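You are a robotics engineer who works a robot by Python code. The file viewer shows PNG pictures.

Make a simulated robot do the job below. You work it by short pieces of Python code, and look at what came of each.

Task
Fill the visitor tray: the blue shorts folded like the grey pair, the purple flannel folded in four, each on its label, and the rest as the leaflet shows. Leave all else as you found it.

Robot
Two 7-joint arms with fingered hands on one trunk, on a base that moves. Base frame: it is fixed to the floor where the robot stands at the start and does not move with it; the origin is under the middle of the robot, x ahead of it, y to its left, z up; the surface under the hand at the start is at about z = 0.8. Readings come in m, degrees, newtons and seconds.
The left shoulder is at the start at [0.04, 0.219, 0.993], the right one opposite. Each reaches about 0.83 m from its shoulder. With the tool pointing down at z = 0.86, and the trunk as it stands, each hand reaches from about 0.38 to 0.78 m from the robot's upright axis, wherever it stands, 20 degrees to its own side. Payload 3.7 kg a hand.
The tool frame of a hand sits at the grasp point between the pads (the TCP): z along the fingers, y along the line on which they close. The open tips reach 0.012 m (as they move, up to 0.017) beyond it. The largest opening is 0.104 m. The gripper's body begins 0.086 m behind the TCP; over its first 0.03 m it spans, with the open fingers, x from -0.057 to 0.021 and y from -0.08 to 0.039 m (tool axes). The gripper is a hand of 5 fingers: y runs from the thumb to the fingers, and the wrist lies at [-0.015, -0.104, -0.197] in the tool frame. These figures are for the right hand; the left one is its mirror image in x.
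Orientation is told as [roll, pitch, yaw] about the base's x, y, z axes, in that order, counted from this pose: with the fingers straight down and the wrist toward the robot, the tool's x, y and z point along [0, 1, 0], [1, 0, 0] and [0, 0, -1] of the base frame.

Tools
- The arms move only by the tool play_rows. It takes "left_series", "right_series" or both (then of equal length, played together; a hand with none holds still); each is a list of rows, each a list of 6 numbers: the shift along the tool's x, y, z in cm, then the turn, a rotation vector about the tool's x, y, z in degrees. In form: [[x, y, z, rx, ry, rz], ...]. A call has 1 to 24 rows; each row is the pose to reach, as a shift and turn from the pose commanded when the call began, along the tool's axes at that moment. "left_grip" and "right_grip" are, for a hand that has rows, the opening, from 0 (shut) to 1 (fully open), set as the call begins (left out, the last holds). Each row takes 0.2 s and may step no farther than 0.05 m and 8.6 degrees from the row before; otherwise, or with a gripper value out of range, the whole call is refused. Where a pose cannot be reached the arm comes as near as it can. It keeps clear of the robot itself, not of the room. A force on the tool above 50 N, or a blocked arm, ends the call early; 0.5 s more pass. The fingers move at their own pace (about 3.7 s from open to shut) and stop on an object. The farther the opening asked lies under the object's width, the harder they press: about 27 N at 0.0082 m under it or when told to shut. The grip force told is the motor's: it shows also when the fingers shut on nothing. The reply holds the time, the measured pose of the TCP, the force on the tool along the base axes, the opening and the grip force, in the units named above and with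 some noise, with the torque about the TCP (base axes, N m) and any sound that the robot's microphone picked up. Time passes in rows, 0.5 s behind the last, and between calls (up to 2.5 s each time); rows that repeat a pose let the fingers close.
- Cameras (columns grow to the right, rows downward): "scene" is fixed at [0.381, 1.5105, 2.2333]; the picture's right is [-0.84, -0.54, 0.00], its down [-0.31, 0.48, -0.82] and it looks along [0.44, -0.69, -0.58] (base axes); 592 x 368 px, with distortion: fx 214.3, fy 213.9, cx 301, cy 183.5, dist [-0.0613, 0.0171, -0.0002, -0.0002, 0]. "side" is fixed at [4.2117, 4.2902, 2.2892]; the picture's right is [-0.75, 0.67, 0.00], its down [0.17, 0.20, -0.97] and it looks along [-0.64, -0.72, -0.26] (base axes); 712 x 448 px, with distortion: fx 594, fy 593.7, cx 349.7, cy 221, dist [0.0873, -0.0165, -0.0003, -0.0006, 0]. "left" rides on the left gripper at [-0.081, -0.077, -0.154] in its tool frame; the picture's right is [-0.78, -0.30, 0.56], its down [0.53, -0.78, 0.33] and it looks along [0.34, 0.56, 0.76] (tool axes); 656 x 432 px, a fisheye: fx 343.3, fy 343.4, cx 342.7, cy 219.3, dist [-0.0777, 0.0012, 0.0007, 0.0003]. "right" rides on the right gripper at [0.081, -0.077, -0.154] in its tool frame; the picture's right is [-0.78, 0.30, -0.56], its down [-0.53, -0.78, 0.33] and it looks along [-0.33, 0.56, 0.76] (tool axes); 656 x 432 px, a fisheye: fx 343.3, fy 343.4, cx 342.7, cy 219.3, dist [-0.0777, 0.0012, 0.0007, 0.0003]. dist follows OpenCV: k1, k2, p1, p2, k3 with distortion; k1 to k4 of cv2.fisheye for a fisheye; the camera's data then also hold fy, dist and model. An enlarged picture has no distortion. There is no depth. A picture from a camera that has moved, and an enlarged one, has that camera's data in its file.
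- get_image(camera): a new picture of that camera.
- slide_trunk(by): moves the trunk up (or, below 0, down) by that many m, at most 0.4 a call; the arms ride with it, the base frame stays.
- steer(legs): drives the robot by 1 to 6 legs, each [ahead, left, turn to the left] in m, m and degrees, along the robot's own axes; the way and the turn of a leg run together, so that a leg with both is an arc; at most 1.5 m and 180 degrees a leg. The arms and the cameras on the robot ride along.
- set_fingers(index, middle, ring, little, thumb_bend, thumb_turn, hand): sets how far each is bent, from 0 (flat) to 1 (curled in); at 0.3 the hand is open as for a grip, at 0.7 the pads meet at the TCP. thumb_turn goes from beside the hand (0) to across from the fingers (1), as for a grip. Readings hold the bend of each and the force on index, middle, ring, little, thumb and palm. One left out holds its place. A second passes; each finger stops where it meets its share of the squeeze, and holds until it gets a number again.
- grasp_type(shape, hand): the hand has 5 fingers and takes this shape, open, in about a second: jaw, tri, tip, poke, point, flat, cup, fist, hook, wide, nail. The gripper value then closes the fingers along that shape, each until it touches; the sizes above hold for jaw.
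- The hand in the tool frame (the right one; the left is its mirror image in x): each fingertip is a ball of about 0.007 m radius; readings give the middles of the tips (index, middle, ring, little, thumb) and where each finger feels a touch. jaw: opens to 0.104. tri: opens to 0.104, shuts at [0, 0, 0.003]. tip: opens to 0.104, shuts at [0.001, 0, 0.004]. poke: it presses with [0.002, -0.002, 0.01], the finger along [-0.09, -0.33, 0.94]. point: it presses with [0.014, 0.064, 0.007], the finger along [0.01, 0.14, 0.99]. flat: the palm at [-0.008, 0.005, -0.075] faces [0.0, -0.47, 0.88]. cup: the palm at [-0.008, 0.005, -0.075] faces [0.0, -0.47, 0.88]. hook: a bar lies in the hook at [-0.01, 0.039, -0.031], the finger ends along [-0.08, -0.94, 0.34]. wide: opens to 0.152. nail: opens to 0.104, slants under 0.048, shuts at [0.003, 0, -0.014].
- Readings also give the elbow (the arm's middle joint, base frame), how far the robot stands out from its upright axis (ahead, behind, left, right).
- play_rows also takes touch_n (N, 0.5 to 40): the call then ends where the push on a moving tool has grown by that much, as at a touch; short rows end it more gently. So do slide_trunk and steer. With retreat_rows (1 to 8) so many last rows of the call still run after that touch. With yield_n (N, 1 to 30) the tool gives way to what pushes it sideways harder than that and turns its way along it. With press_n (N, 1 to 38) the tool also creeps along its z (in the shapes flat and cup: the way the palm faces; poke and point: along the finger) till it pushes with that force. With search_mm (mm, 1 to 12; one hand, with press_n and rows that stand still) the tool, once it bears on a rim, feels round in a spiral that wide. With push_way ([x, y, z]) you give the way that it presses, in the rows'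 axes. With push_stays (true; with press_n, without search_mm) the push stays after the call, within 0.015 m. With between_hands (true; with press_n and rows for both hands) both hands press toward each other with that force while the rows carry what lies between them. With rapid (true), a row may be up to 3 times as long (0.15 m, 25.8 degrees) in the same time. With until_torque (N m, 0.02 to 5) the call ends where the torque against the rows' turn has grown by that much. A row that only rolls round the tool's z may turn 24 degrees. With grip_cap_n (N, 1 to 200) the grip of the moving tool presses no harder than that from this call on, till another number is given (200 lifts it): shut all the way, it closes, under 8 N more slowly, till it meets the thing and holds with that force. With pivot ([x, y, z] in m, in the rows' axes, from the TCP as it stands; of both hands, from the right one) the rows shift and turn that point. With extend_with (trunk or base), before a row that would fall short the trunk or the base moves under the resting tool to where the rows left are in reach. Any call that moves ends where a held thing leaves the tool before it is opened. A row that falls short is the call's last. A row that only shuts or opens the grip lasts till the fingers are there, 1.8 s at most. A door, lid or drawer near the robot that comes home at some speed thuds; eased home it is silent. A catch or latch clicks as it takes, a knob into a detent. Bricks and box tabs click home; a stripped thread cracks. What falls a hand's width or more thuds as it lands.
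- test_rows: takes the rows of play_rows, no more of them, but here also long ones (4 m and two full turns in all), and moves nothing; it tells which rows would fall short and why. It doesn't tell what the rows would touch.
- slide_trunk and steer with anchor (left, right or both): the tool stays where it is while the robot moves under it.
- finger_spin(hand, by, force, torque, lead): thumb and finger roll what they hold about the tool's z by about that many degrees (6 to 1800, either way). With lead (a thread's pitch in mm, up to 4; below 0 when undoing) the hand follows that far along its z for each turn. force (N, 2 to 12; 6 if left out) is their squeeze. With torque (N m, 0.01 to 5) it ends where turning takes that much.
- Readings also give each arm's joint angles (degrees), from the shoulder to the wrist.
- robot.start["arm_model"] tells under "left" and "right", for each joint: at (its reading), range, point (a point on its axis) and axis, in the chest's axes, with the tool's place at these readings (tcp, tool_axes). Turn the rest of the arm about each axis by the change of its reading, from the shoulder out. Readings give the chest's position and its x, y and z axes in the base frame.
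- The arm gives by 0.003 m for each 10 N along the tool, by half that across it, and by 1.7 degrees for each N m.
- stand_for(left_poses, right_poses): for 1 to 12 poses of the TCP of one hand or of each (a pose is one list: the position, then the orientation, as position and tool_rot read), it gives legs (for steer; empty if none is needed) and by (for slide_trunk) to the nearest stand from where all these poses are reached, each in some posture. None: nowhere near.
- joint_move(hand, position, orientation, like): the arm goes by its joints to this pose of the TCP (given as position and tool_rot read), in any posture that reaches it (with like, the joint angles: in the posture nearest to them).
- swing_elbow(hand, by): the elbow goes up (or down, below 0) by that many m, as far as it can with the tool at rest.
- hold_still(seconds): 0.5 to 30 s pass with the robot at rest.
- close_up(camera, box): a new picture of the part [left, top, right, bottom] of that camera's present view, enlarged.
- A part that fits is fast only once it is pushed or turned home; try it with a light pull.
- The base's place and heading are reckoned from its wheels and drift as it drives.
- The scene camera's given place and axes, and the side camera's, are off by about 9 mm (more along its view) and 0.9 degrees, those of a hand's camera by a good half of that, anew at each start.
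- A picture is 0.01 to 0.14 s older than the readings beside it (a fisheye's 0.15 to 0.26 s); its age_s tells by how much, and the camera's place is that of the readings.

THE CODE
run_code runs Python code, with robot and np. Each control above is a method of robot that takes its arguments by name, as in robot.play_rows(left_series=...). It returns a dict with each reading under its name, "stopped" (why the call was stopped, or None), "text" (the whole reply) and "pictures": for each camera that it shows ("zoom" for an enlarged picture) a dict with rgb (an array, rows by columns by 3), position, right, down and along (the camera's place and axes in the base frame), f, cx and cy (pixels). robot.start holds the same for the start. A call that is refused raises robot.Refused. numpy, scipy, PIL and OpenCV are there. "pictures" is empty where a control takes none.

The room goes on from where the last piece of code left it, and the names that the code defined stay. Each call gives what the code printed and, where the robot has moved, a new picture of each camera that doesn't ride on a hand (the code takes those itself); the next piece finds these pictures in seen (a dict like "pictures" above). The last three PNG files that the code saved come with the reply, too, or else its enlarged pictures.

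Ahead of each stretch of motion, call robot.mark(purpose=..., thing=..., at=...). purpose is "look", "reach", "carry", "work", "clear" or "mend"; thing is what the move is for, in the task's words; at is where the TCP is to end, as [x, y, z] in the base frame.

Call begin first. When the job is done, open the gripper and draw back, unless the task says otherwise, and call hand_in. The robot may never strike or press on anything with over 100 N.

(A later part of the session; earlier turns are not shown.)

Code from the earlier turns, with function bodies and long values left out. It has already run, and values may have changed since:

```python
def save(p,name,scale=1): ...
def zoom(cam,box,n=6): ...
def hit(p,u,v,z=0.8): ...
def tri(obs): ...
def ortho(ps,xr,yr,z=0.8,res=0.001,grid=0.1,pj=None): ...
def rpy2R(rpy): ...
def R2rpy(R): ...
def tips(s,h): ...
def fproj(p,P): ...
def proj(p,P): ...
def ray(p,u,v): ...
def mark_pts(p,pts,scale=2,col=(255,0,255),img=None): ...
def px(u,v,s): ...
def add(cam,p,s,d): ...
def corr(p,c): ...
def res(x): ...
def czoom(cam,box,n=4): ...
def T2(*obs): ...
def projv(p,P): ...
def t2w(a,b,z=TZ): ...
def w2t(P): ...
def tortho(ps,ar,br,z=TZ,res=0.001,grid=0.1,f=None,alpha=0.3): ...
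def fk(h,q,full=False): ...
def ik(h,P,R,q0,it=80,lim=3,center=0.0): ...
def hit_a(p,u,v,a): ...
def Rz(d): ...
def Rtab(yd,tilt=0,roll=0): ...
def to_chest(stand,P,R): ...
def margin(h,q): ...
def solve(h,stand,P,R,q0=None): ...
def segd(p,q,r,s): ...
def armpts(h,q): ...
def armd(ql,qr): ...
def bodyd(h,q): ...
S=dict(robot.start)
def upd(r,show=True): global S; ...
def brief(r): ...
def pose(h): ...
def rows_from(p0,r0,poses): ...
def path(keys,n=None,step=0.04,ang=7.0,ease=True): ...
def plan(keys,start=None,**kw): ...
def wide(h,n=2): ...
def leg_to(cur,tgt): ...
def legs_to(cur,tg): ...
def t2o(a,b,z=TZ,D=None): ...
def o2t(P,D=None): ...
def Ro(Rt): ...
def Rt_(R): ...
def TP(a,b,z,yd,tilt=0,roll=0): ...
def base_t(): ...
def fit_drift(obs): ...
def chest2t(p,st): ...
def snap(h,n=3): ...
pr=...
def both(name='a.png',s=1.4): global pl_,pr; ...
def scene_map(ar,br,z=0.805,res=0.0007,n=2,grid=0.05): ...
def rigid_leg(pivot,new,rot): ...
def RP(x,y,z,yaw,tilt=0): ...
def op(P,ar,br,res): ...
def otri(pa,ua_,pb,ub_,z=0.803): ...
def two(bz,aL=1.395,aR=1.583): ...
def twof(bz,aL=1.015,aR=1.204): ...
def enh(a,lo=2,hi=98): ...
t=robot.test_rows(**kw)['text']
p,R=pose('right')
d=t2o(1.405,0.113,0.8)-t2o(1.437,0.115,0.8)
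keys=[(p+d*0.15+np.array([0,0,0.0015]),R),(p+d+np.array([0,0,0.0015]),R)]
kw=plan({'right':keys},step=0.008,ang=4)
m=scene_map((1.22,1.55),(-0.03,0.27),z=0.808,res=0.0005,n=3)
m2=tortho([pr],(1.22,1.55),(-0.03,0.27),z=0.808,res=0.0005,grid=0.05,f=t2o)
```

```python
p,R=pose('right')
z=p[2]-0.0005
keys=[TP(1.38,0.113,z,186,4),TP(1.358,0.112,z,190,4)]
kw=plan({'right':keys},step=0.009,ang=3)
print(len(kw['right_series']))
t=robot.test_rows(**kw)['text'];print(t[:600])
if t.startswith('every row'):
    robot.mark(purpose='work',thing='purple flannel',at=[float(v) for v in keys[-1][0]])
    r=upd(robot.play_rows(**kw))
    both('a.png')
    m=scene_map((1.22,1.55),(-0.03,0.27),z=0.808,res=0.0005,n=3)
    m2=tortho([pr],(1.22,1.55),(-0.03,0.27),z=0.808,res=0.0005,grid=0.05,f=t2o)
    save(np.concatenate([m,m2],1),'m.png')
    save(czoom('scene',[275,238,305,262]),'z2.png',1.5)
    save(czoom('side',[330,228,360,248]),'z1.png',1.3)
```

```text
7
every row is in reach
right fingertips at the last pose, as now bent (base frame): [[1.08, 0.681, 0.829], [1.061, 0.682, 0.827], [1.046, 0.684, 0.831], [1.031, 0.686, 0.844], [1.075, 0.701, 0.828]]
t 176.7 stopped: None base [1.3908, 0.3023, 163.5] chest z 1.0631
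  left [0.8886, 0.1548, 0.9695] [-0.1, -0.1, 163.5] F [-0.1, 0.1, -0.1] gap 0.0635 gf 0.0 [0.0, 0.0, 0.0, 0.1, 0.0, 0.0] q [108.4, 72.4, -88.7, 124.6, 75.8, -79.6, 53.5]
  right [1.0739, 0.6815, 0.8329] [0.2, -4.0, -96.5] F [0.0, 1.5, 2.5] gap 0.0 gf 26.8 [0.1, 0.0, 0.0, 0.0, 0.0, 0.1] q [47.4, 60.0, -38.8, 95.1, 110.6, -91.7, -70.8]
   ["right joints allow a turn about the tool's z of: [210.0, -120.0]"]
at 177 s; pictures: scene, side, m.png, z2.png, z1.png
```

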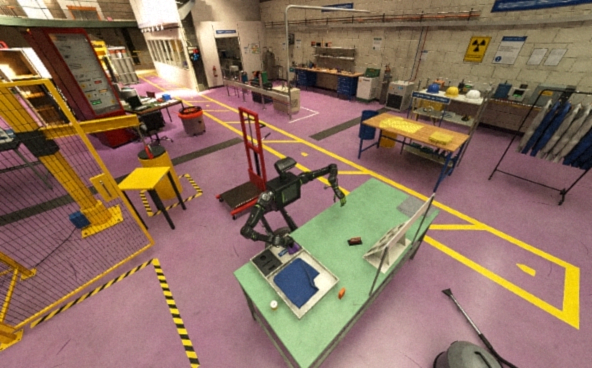

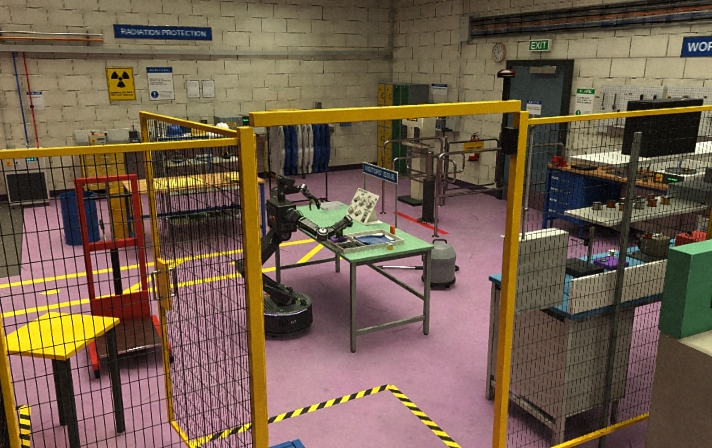

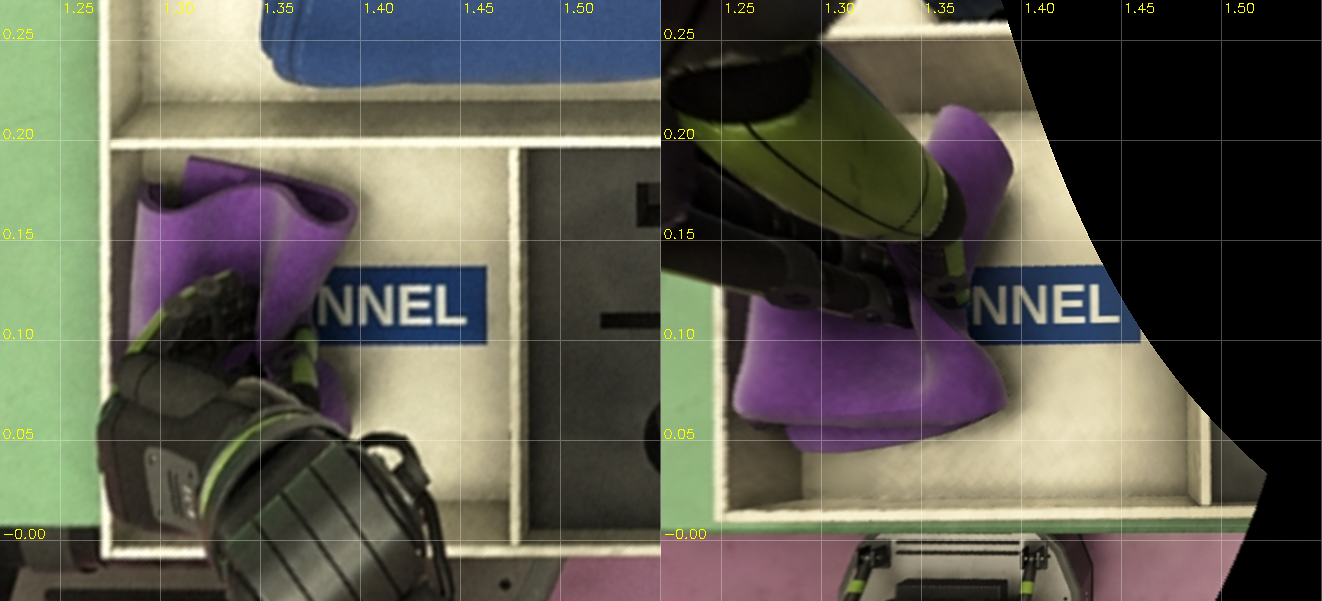

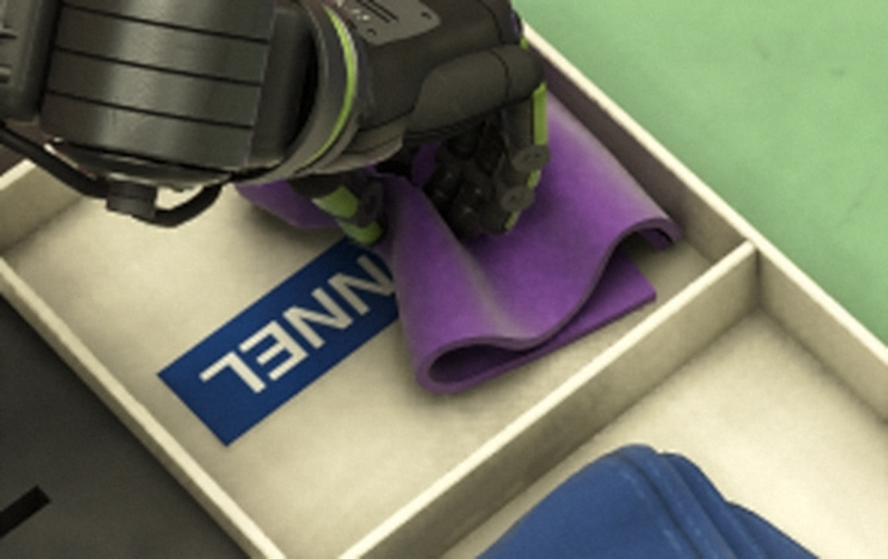

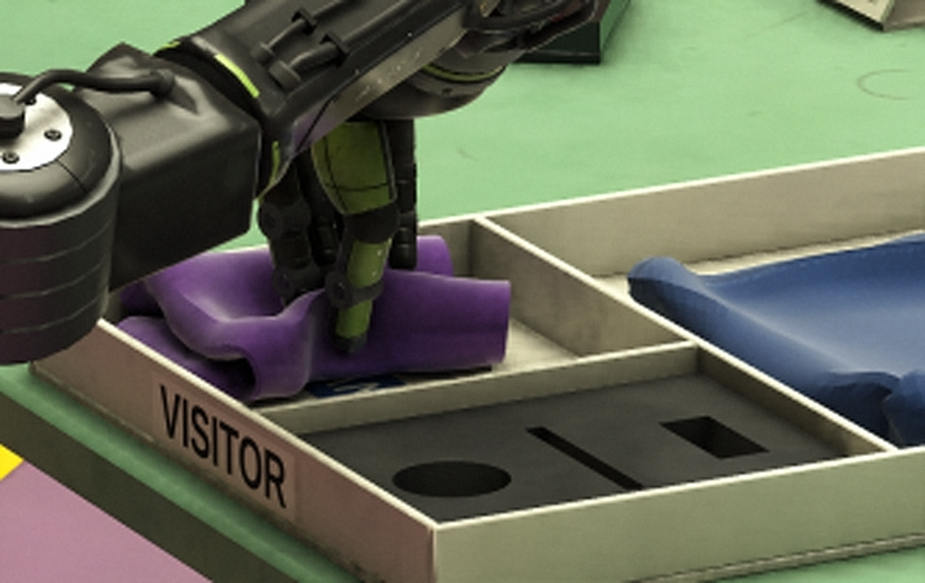

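```python
p,R=pose('right');z=p[2]
seq=[(1.358,0.001),(1.360,0.002),(1.364,0.004),(1.369,0.006),(1.375,0.008),(1.382,0.010),(1.389,0.013),(1.396,0.018),(1.403,0.028),(1.410,0.045),(1.416,0.068),(1.421,0.092),(1.425,0.112),(1.427,0.122)]
poses=[TP(a,0.112+0.002*i,z+dz,190-0.8*max(0,i-1),4) for i,(a,dz) in enumerate(seq)]
rows=rows_from(p,R,poses)
t=robot.test_rows(right_series=rows)['text'];print(t[:300])
if t.startswith('every row'):
    robot.mark(purpose='clear',thing='purple flannel',at=[float(v) for v in poses[-1][0]])
    r=upd(robot.play_rows(right_series=rows,right_grip=0.55))
    both('a.png')
    m=scene_map((1.22,1.55),(-0.03,0.27),z=0.808,res=0.0005,n=3)
    m2=tortho([pr],(1.22,1.55),(-0.03,0.27),z=0.808,res=0.0005,grid=0.05,f=t2o)
    save(np.concatenate([m,m2],1),'m.png')
    save(czoom('scene',[275,238,305,262]),'z2.png',1.5)
    save(czoom('side',[330,228,360,248]),'z1.png',1.3)
```

```text
every row is in reach
right fingertips at the last pose, as now bent (base frame): [[1.075, 0.752, 0.951], [1.056, 0.757, 0.949], [1.042, 0.762, 0.953], [1.028, 0.767, 0.966], [1.075, 0.774, 0.949]]
t 180.0 stopped: None base [1.3908, 0.3023, 163.5] chest z 1.0628
  left [0.8883, 0.155, 0.9694] [-0.1, -0.1, 163.5] F [0.0, 0.0, 0.1] gap 0.0635 gf 0.1 [0.1, 0.0, 0.1, 0.0, 0.1, 0.1] q [108.4, 72.3, -88.7, 124.6, 75.8, -79.6, 53.5]
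  right [1.0689, 0.7542, 0.9537] [-0.1, -4.3, -106.2] F [0.0, 0.0, -0.3] gap 0.0589 gf 0.1 [0.0, 0.0, 0.0, 0.1, 0.0, 0.0] q [64.2, 61.9, -35.6, 82.9, 114.5, -104.7, -63.3]
   ["right joints allow a turn about the tool's z of: [240.0, -100.0]"]
at 180 s; pictures: scene, side, m.png, z2.png, z1.png
```

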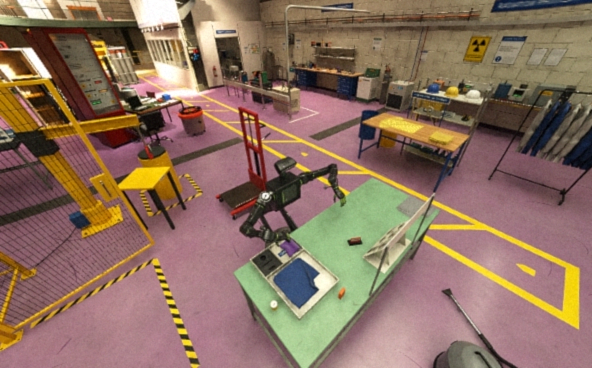

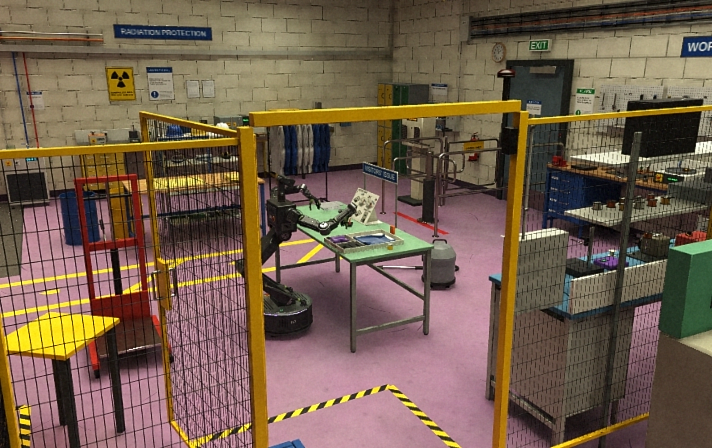

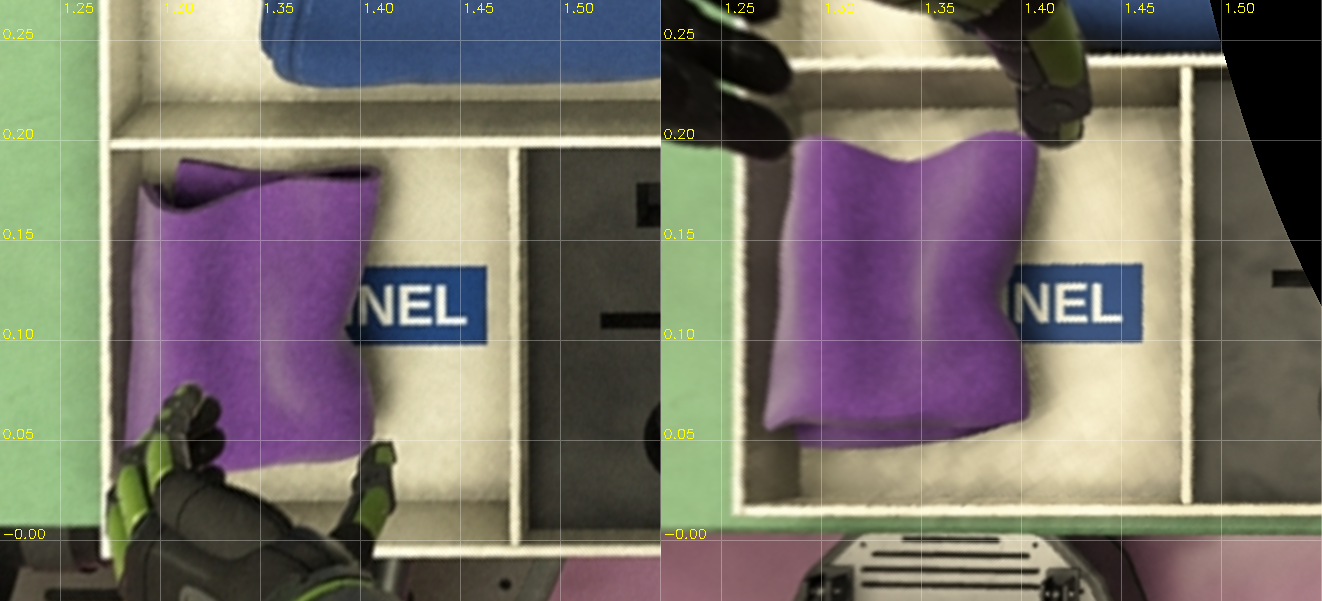

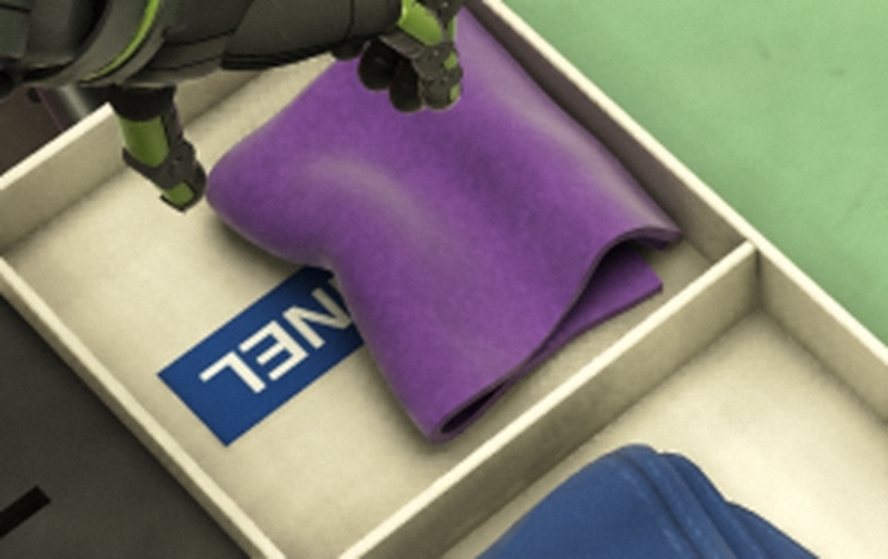

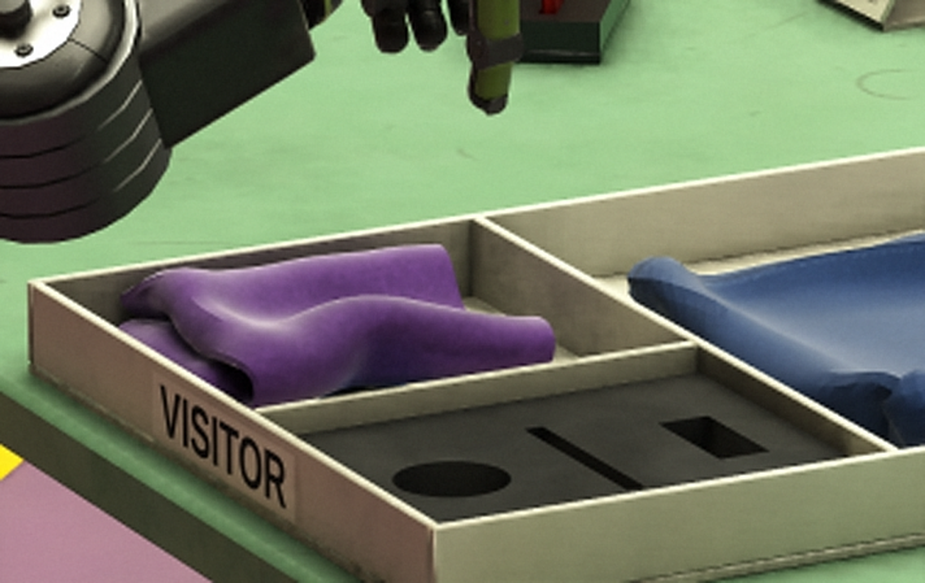

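```python
zs=czoom('scene',[275,238,305,262]); zd=czoom('side',[330,228,360,248])
for nm,a,b in [('arch +b',(622,231),(441,245)),('fold +b',(430,436),(554,340)),('hump',(365,180),(365,297)),('tray corner',(752,243),(478,218))]:
    X,e=T2((zs,*a,1.5),(zd,*b,1.3)); print(nm,np.round(w2t(X),4),e)
zr=czoom('right',[100,130,400,400],3); save(zr,'zr.png',1.3)
save(pr,'a.png',1.5)
```

```text
arch +b [1.3203 0.1823 0.839 ] [0.0008 0.0008]
fold +b [1.4135 0.1887 0.8215] [0.0011 0.0011]
hump [1.3799 0.1141 0.8458] [0.0061 0.0061]
tray corner [1.289  0.2153 0.8374] [0.0003 0.0003]
at 180 s; pictures: zr.png, a.png
```

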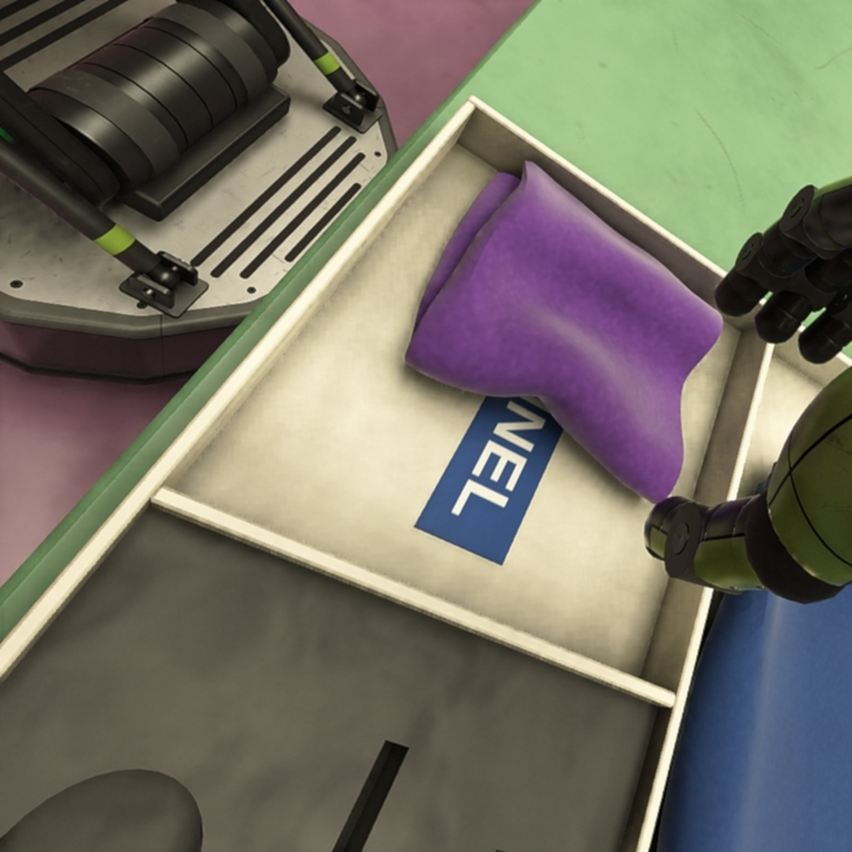

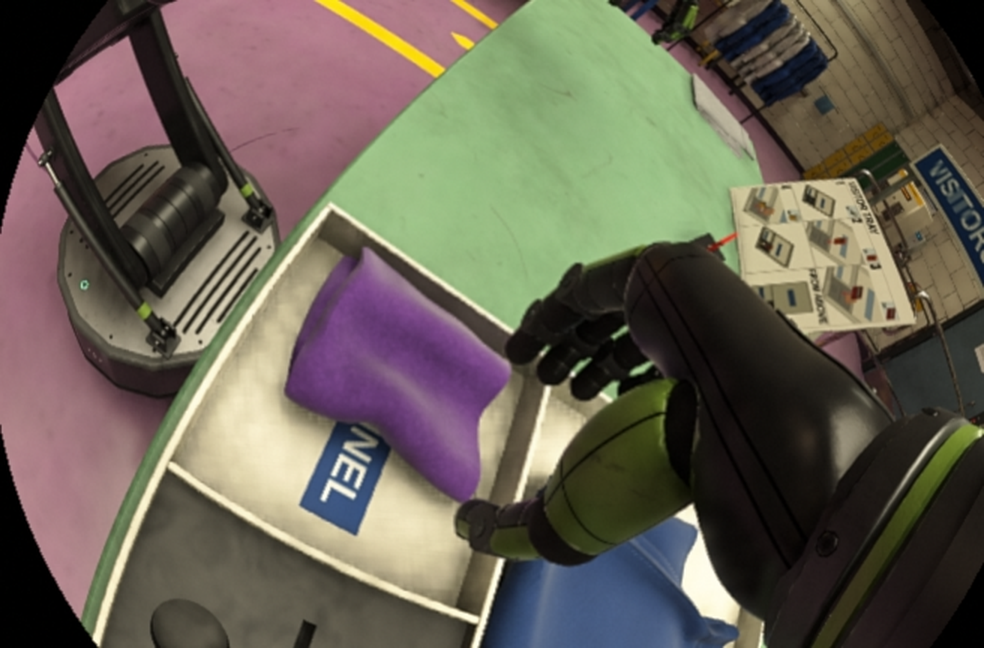

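```python
p,R=pose('right')
tl=(np.array(tips(S,'right'))-p)@R
print(np.round(tl,4))
# opening 0.66 -> tips about +-0.042
def tipsT(P,R,y=0.042,zf=0.009,zt=0.007): return np.round(o2t(P+R@np.array([-0.011,y,zf])),4),np.round(o2t(P+R@np.array([0,-y,zt])),4)
keys=[TP(1.385,0.118,0.905,180,6),TP(1.367,0.11,0.865,180,6),TP(1.368,0.11,0.8235,180,6)]
print(tipsT(*keys[-1]))
kw=plan({'right':keys},step=0.014,ang=3);print(len(kw['right_series']))
print(robot.test_rows(**kw)['text'][:300])
```

```text
[[ 0.0055  0.0363  0.0041]
 [-0.0114  0.0361  0.004 ]
 [-0.0265  0.0359 -0.0001]
 [-0.0418  0.0371 -0.0113]
 [ 0.0001 -0.0369  0.0023]]
(array([1.3253, 0.121 , 0.8189]), array([1.409 , 0.11  , 0.8121]))
13
every row is in reach
right fingertips at the last pose, as now bent (base frame): [[1.075, 0.655, 0.823], [1.058, 0.66, 0.823], [1.043, 0.665, 0.827], [1.029, 0.668, 0.839], [1.089, 0.726, 0.817]]
at 180 s; pictures: scene, side
```

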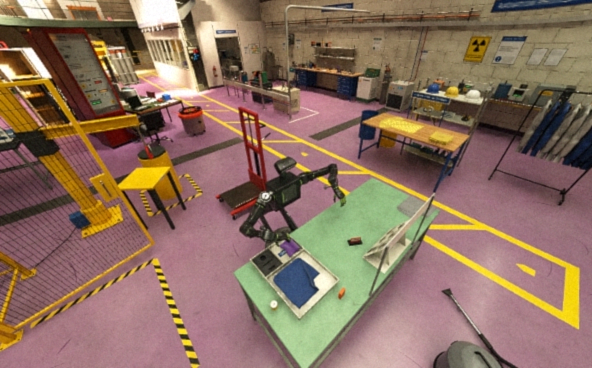

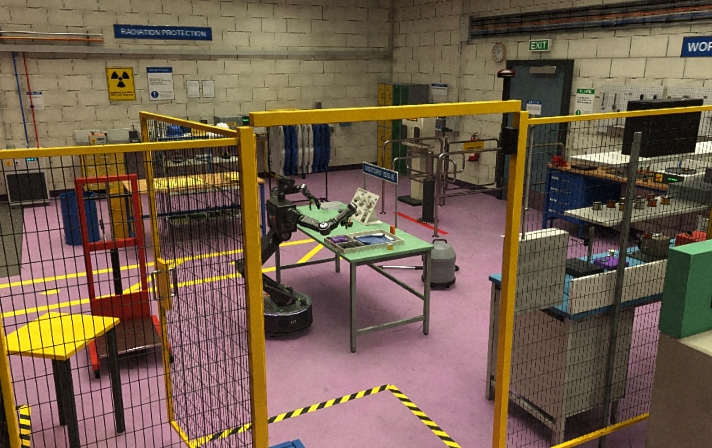

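```python
keys=[TP(1.385,0.118,0.905,180,6),TP(1.367,0.11,0.865,180,6),TP(1.368,0.11,0.8195,180,6)]
kw=plan({'right':keys},step=0.016,ang=3)
robot.mark(purpose='work',thing='purple flannel',at=[float(v) for v in keys[-1][0]])
r=upd(robot.play_rows(**kw,right_grip=0.66))
def flan():
    both('a.png')
    m=scene_map((1.22,1.55),(-0.03,0.27),z=0.808,res=0.0005,n=3)
    m2=tortho([pr],(1.22,1.55),(-0.03,0.27),z=0.808,res=0.0005,grid=0.05,f=t2o)
    save(np.concatenate([m,m2],1),'m.png')
    save(czoom('scene',[275,238,305,262]),'z2.png',1.5)
    save(czoom('side',[330,228,360,248]),'z1.png',1.3)
flan()
print([np.round(o2t(np.array(t)),4) for t in tips(S,'right')])
```

```text
t 182.7 stopped: None base [1.3908, 0.3023, 163.5] chest z 1.063
  left [0.889, 0.1545, 0.9697] [-0.1, -0.1, 163.5] F [-0.3, 0.1, 0.1] gap 0.0635 gf 0.0 [0.0, 0.0, 0.0, 0.0, 0.1, 0.0] q [108.4, 72.3, -88.7, 124.6, 75.8, -79.6, 53.5]
  right [1.0787, 0.6903, 0.8222] [-0.2, -6.0, -106.4] F [1.0, -0.1, 5.3] gap 0.0691 gf 0.0 [0.0, 0.0, 0.1, 0.0, 0.1, 0.1] q [41.0, 65.1, -36.2, 97.8, 112.1, -82.5, -67.5]
   ["right joints allow a turn about the tool's z of: [200.0, -130.0]"]
[array([1.3271, 0.1036, 0.8232]), array([1.3257, 0.1218, 0.8225]), array([1.326 , 0.1372, 0.8271]), array([1.326 , 0.1533, 0.8397]), array([1.4093, 0.1096, 0.8155])]
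at 183 s; pictures: scene, side, m.png, z2.png, z1.png
```

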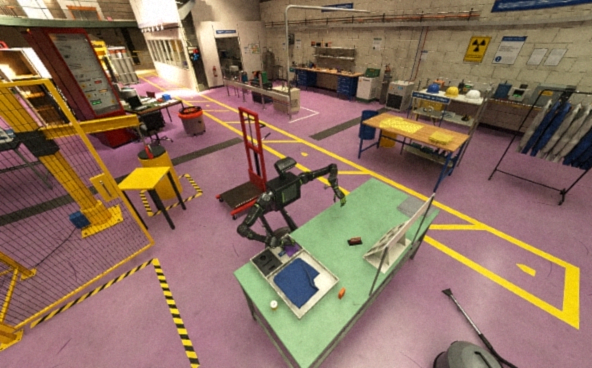

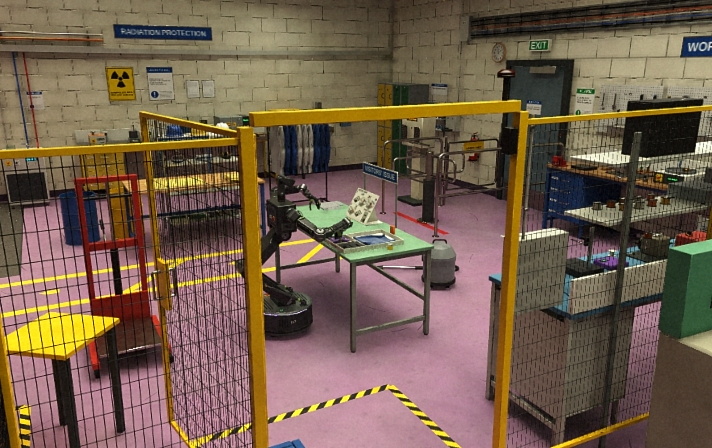

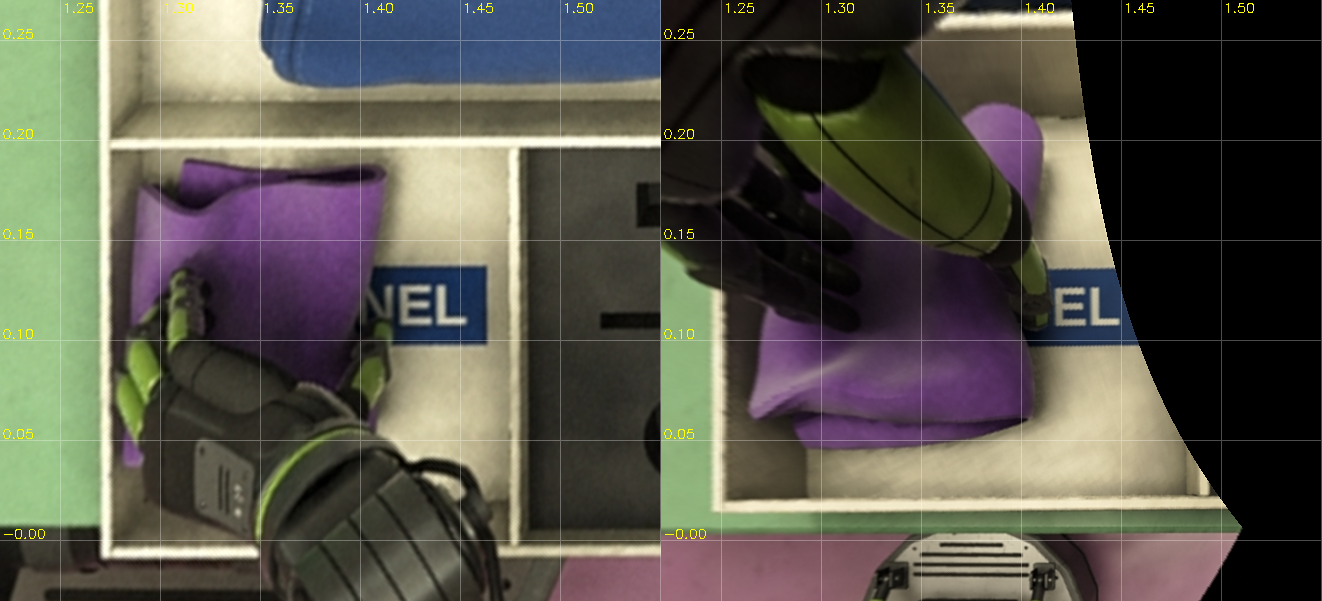

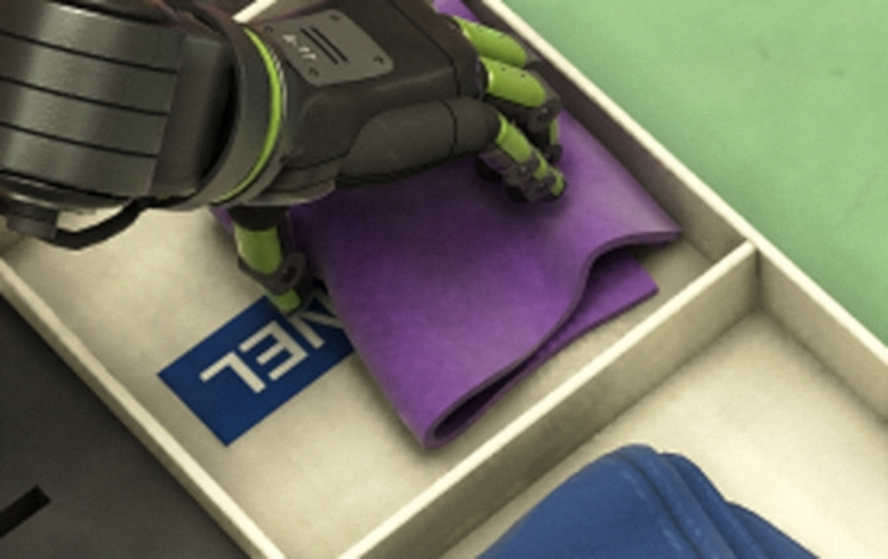

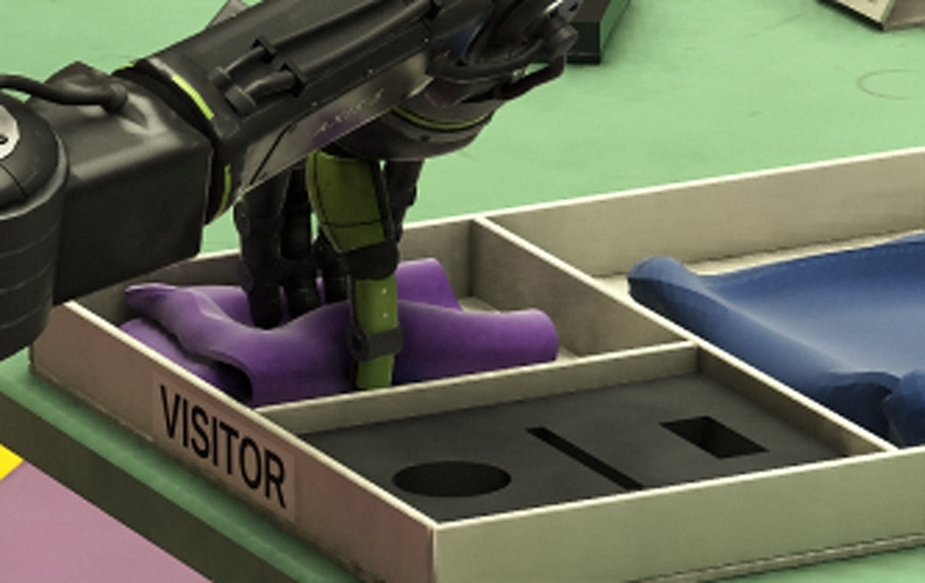

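```python
p,R=pose('right')
d=t2o(1.402,0.11,0.8)-t2o(1.368,0.11,0.8);up=np.array([0,0,1.])
poses=[(p+d*s+up*dz,R) for s,dz in [(0.1,0.0012),(0.35,0.0012),(0.6,0.0012),(0.85,0.0012),(1,0.0015),(1,0.008),(0.95,0.022),(0.85,0.036),(0.75,0.043)]]
rows=rows_from(p,R,poses)
robot.mark(purpose='work',thing='purple flannel',at=[float(v) for v in poses[-1][0]])
r=upd(robot.play_rows(right_series=rows))
flan()
print([np.round(o2t(np.array(t)),4) for t in tips(S,'right')])
```

```text
t 185.0 stopped: None base [1.3908, 0.3023, 163.5] chest z 1.0626
  left [0.8886, 0.155, 0.9695] [-0.1, -0.1, 163.5] F [0.1, 0.0, 0.0] gap 0.0635 gf 0.0 [0.1, 0.0, 0.0, 0.0, 0.1, 0.0] q [108.4, 72.3, -88.7, 124.6, 75.9, -79.6, 53.5]
  right [1.0864, 0.7152, 0.8626] [0.0, -5.7, -106.4] F [-0.2, 0.2, -0.4] gap 0.0691 gf 0.0 [0.0, 0.0, 0.1, 0.1, 0.0, 0.0] q [45.9, 67.8, -35.3, 95.7, 115.8, -88.1, -67.2]
   ["right joints allow a turn about the tool's z of: [210.0, -120.0]"]
[array([1.3532, 0.1032, 0.8634]), array([1.3528, 0.12  , 0.8629]), array([1.352 , 0.1368, 0.8672]), array([1.3541, 0.1517, 0.8785]), array([1.4354, 0.1092, 0.8561])]
at 185 s; pictures: scene, side, m.png, z2.png, z1.png
```

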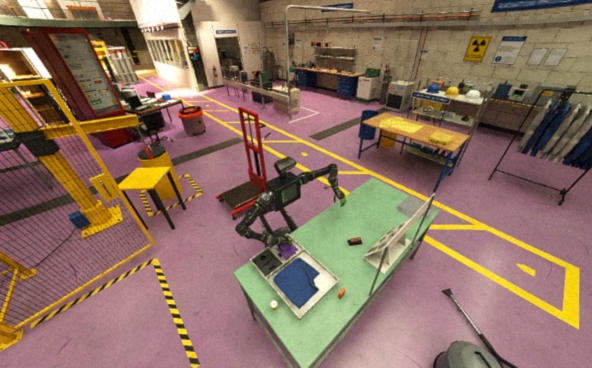

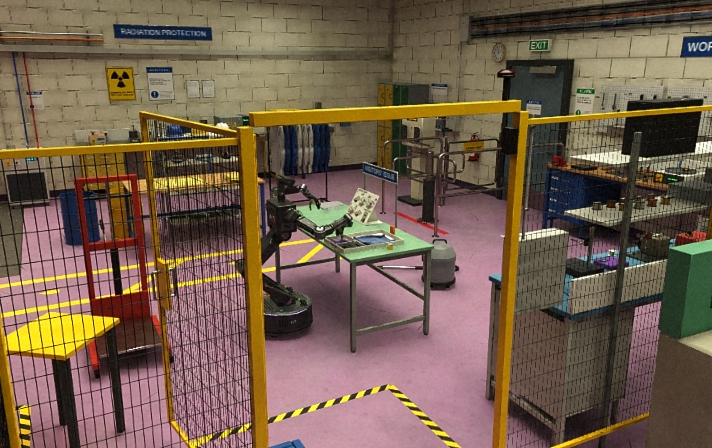

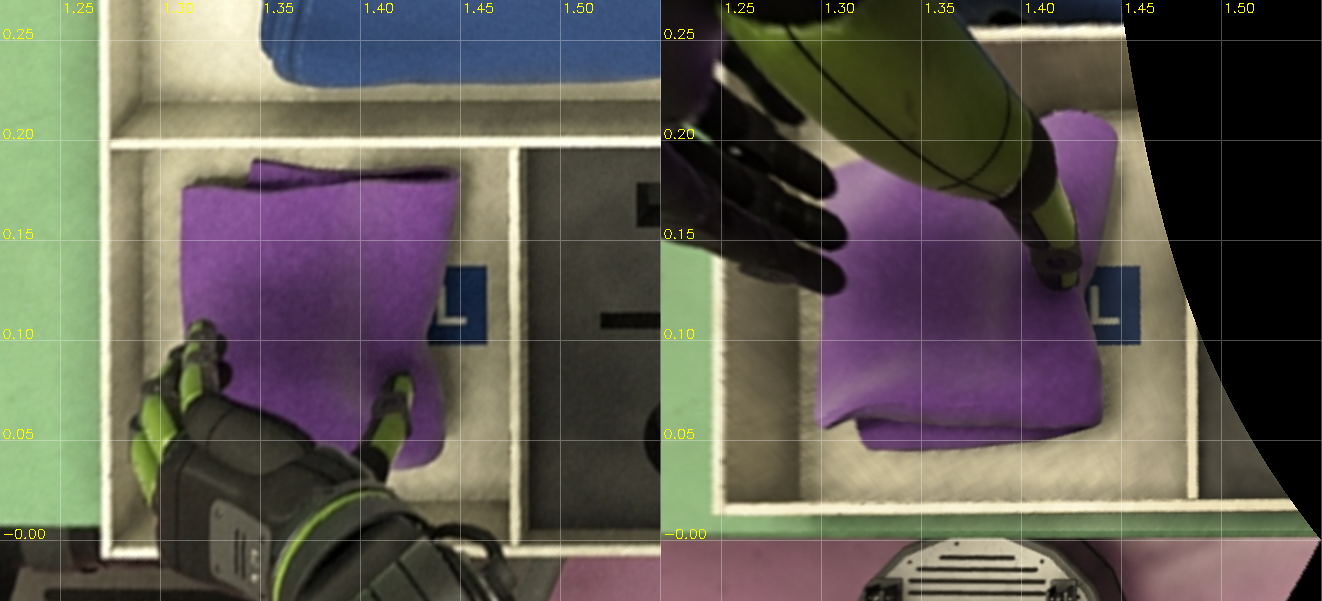

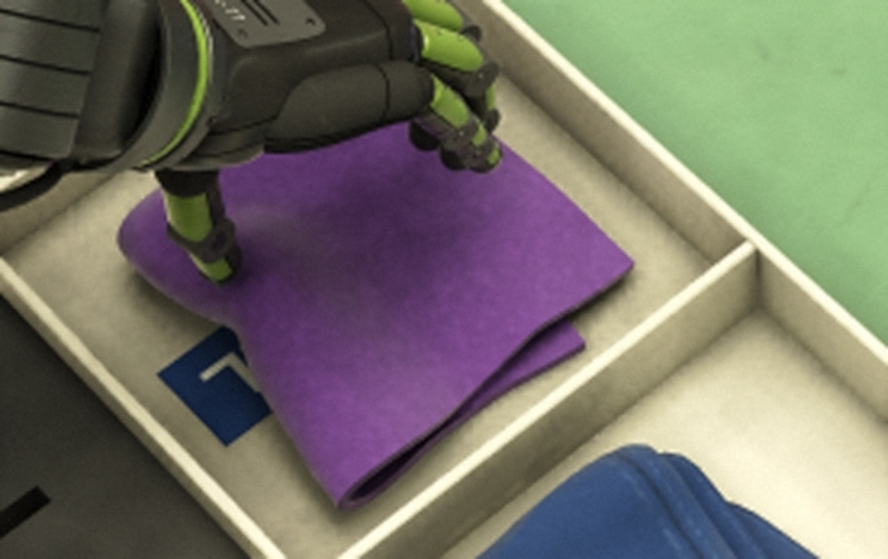

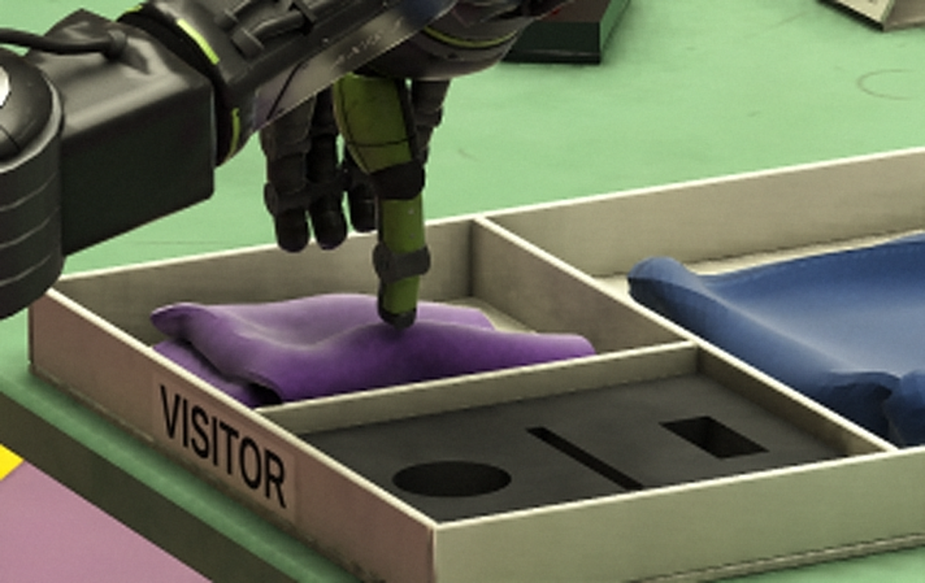

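```python
p,R=pose('right')
poses=[TP(1.388,0.11,0.857,180,4),TP(1.383,0.11,0.846,180,2),TP(1.384,0.11,0.834,180,1),TP(1.386,0.11,0.825,180,1),TP(1.387,0.11,0.8215,180,1),TP(1.387,0.11,0.8215,180,1),TP(1.387,0.111,0.832,180,1),TP(1.387,0.114,0.855,179,2),TP(1.387,0.122,0.885,176,3),TP(1.388,0.135,0.915,172,4),TP(1.39,0.15,0.935,167,5)]
rows=rows_from(p,R,poses)
robot.mark(purpose='work',thing='purple flannel',at=[float(v) for v in poses[4][0]])
r=upd(robot.play_rows(right_series=rows))
flan()
```

```text
t 188.4 stopped: None base [1.3908, 0.3023, 163.5] chest z 1.0626
  left [0.8885, 0.155, 0.9694] [-0.1, -0.1, 163.5] F [0.0, 0.1, 0.1] gap 0.0635 gf 0.1 [0.1, 0.1, 0.1, 0.1, 0.0, 0.0] q [108.4, 72.3, -88.7, 124.6, 75.9, -79.6, 53.5]
  right [1.0467, 0.7232, 0.9348] [0.0, -5.3, -119.3] F [-0.1, 0.2, -0.4] gap 0.0702 gf 0.1 [0.0, 0.1, 0.0, 0.0, 0.0, 0.1] q [57.7, 63.2, -33.6, 92.3, 110.5, -91.1, -49.7]
   ["right joints allow a turn about the tool's z of: [210.0, -120.0]"]
at 188 s; pictures: scene, side, m.png, z2.png, z1.png
```

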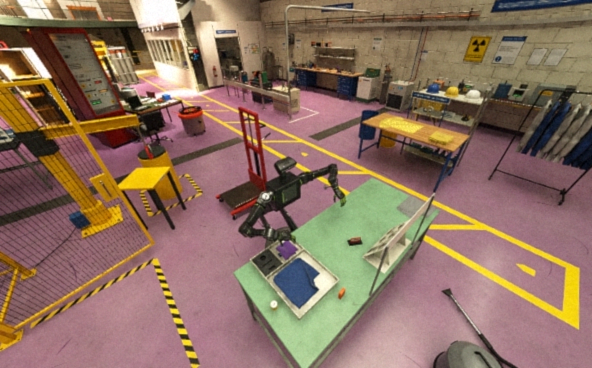

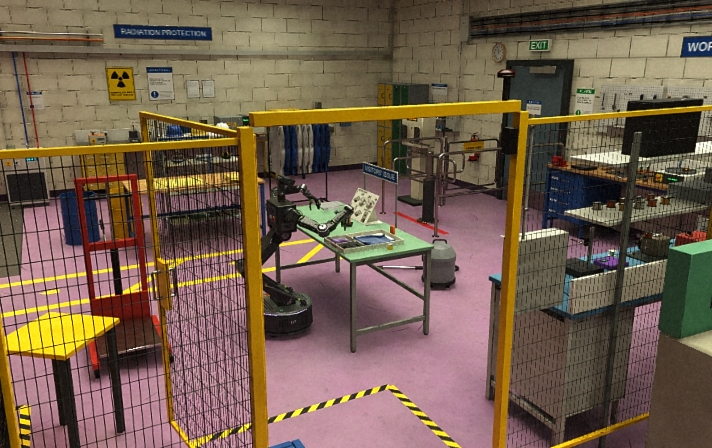

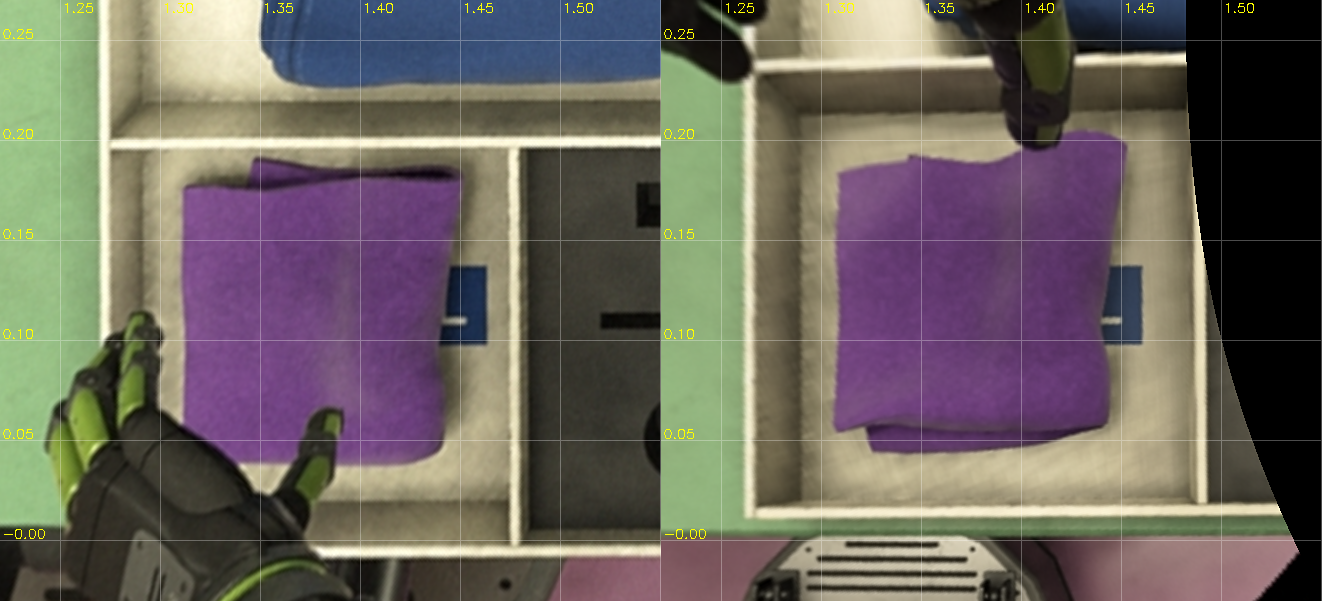

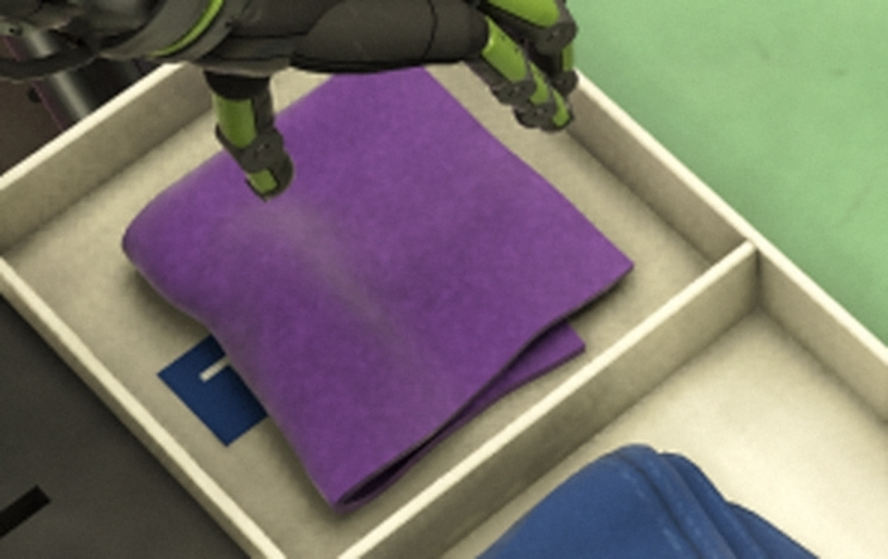

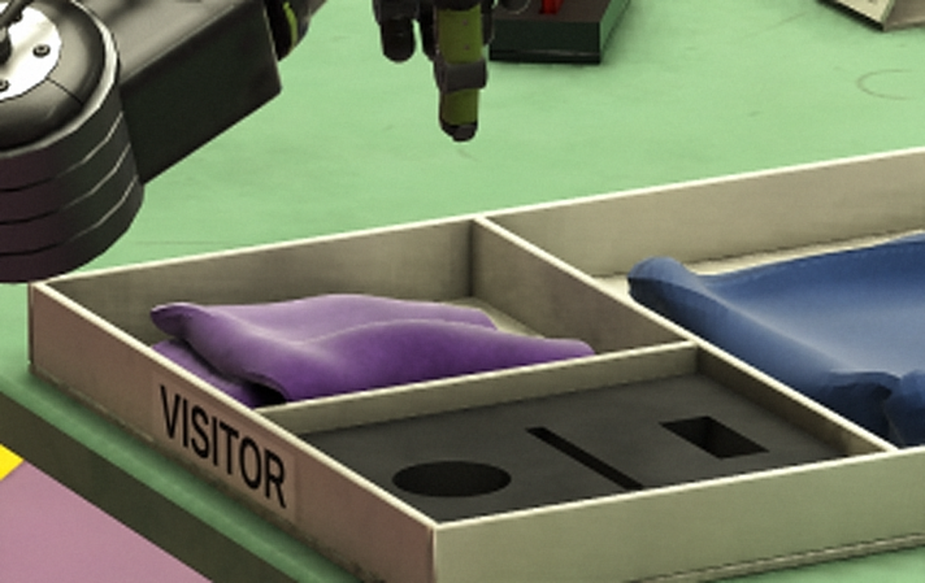

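```python
save(czoom('left',[130,0,410,160],4),'z1.png',1.6)
save(czoom('side',[346,188,384,228],4),'z2.png',1.5)
save(czoom('side',[340,232,366,250],4),'z3.png',1.5)
```

```text
at 188 s; pictures: z1.png, z2.png, z3.png
```

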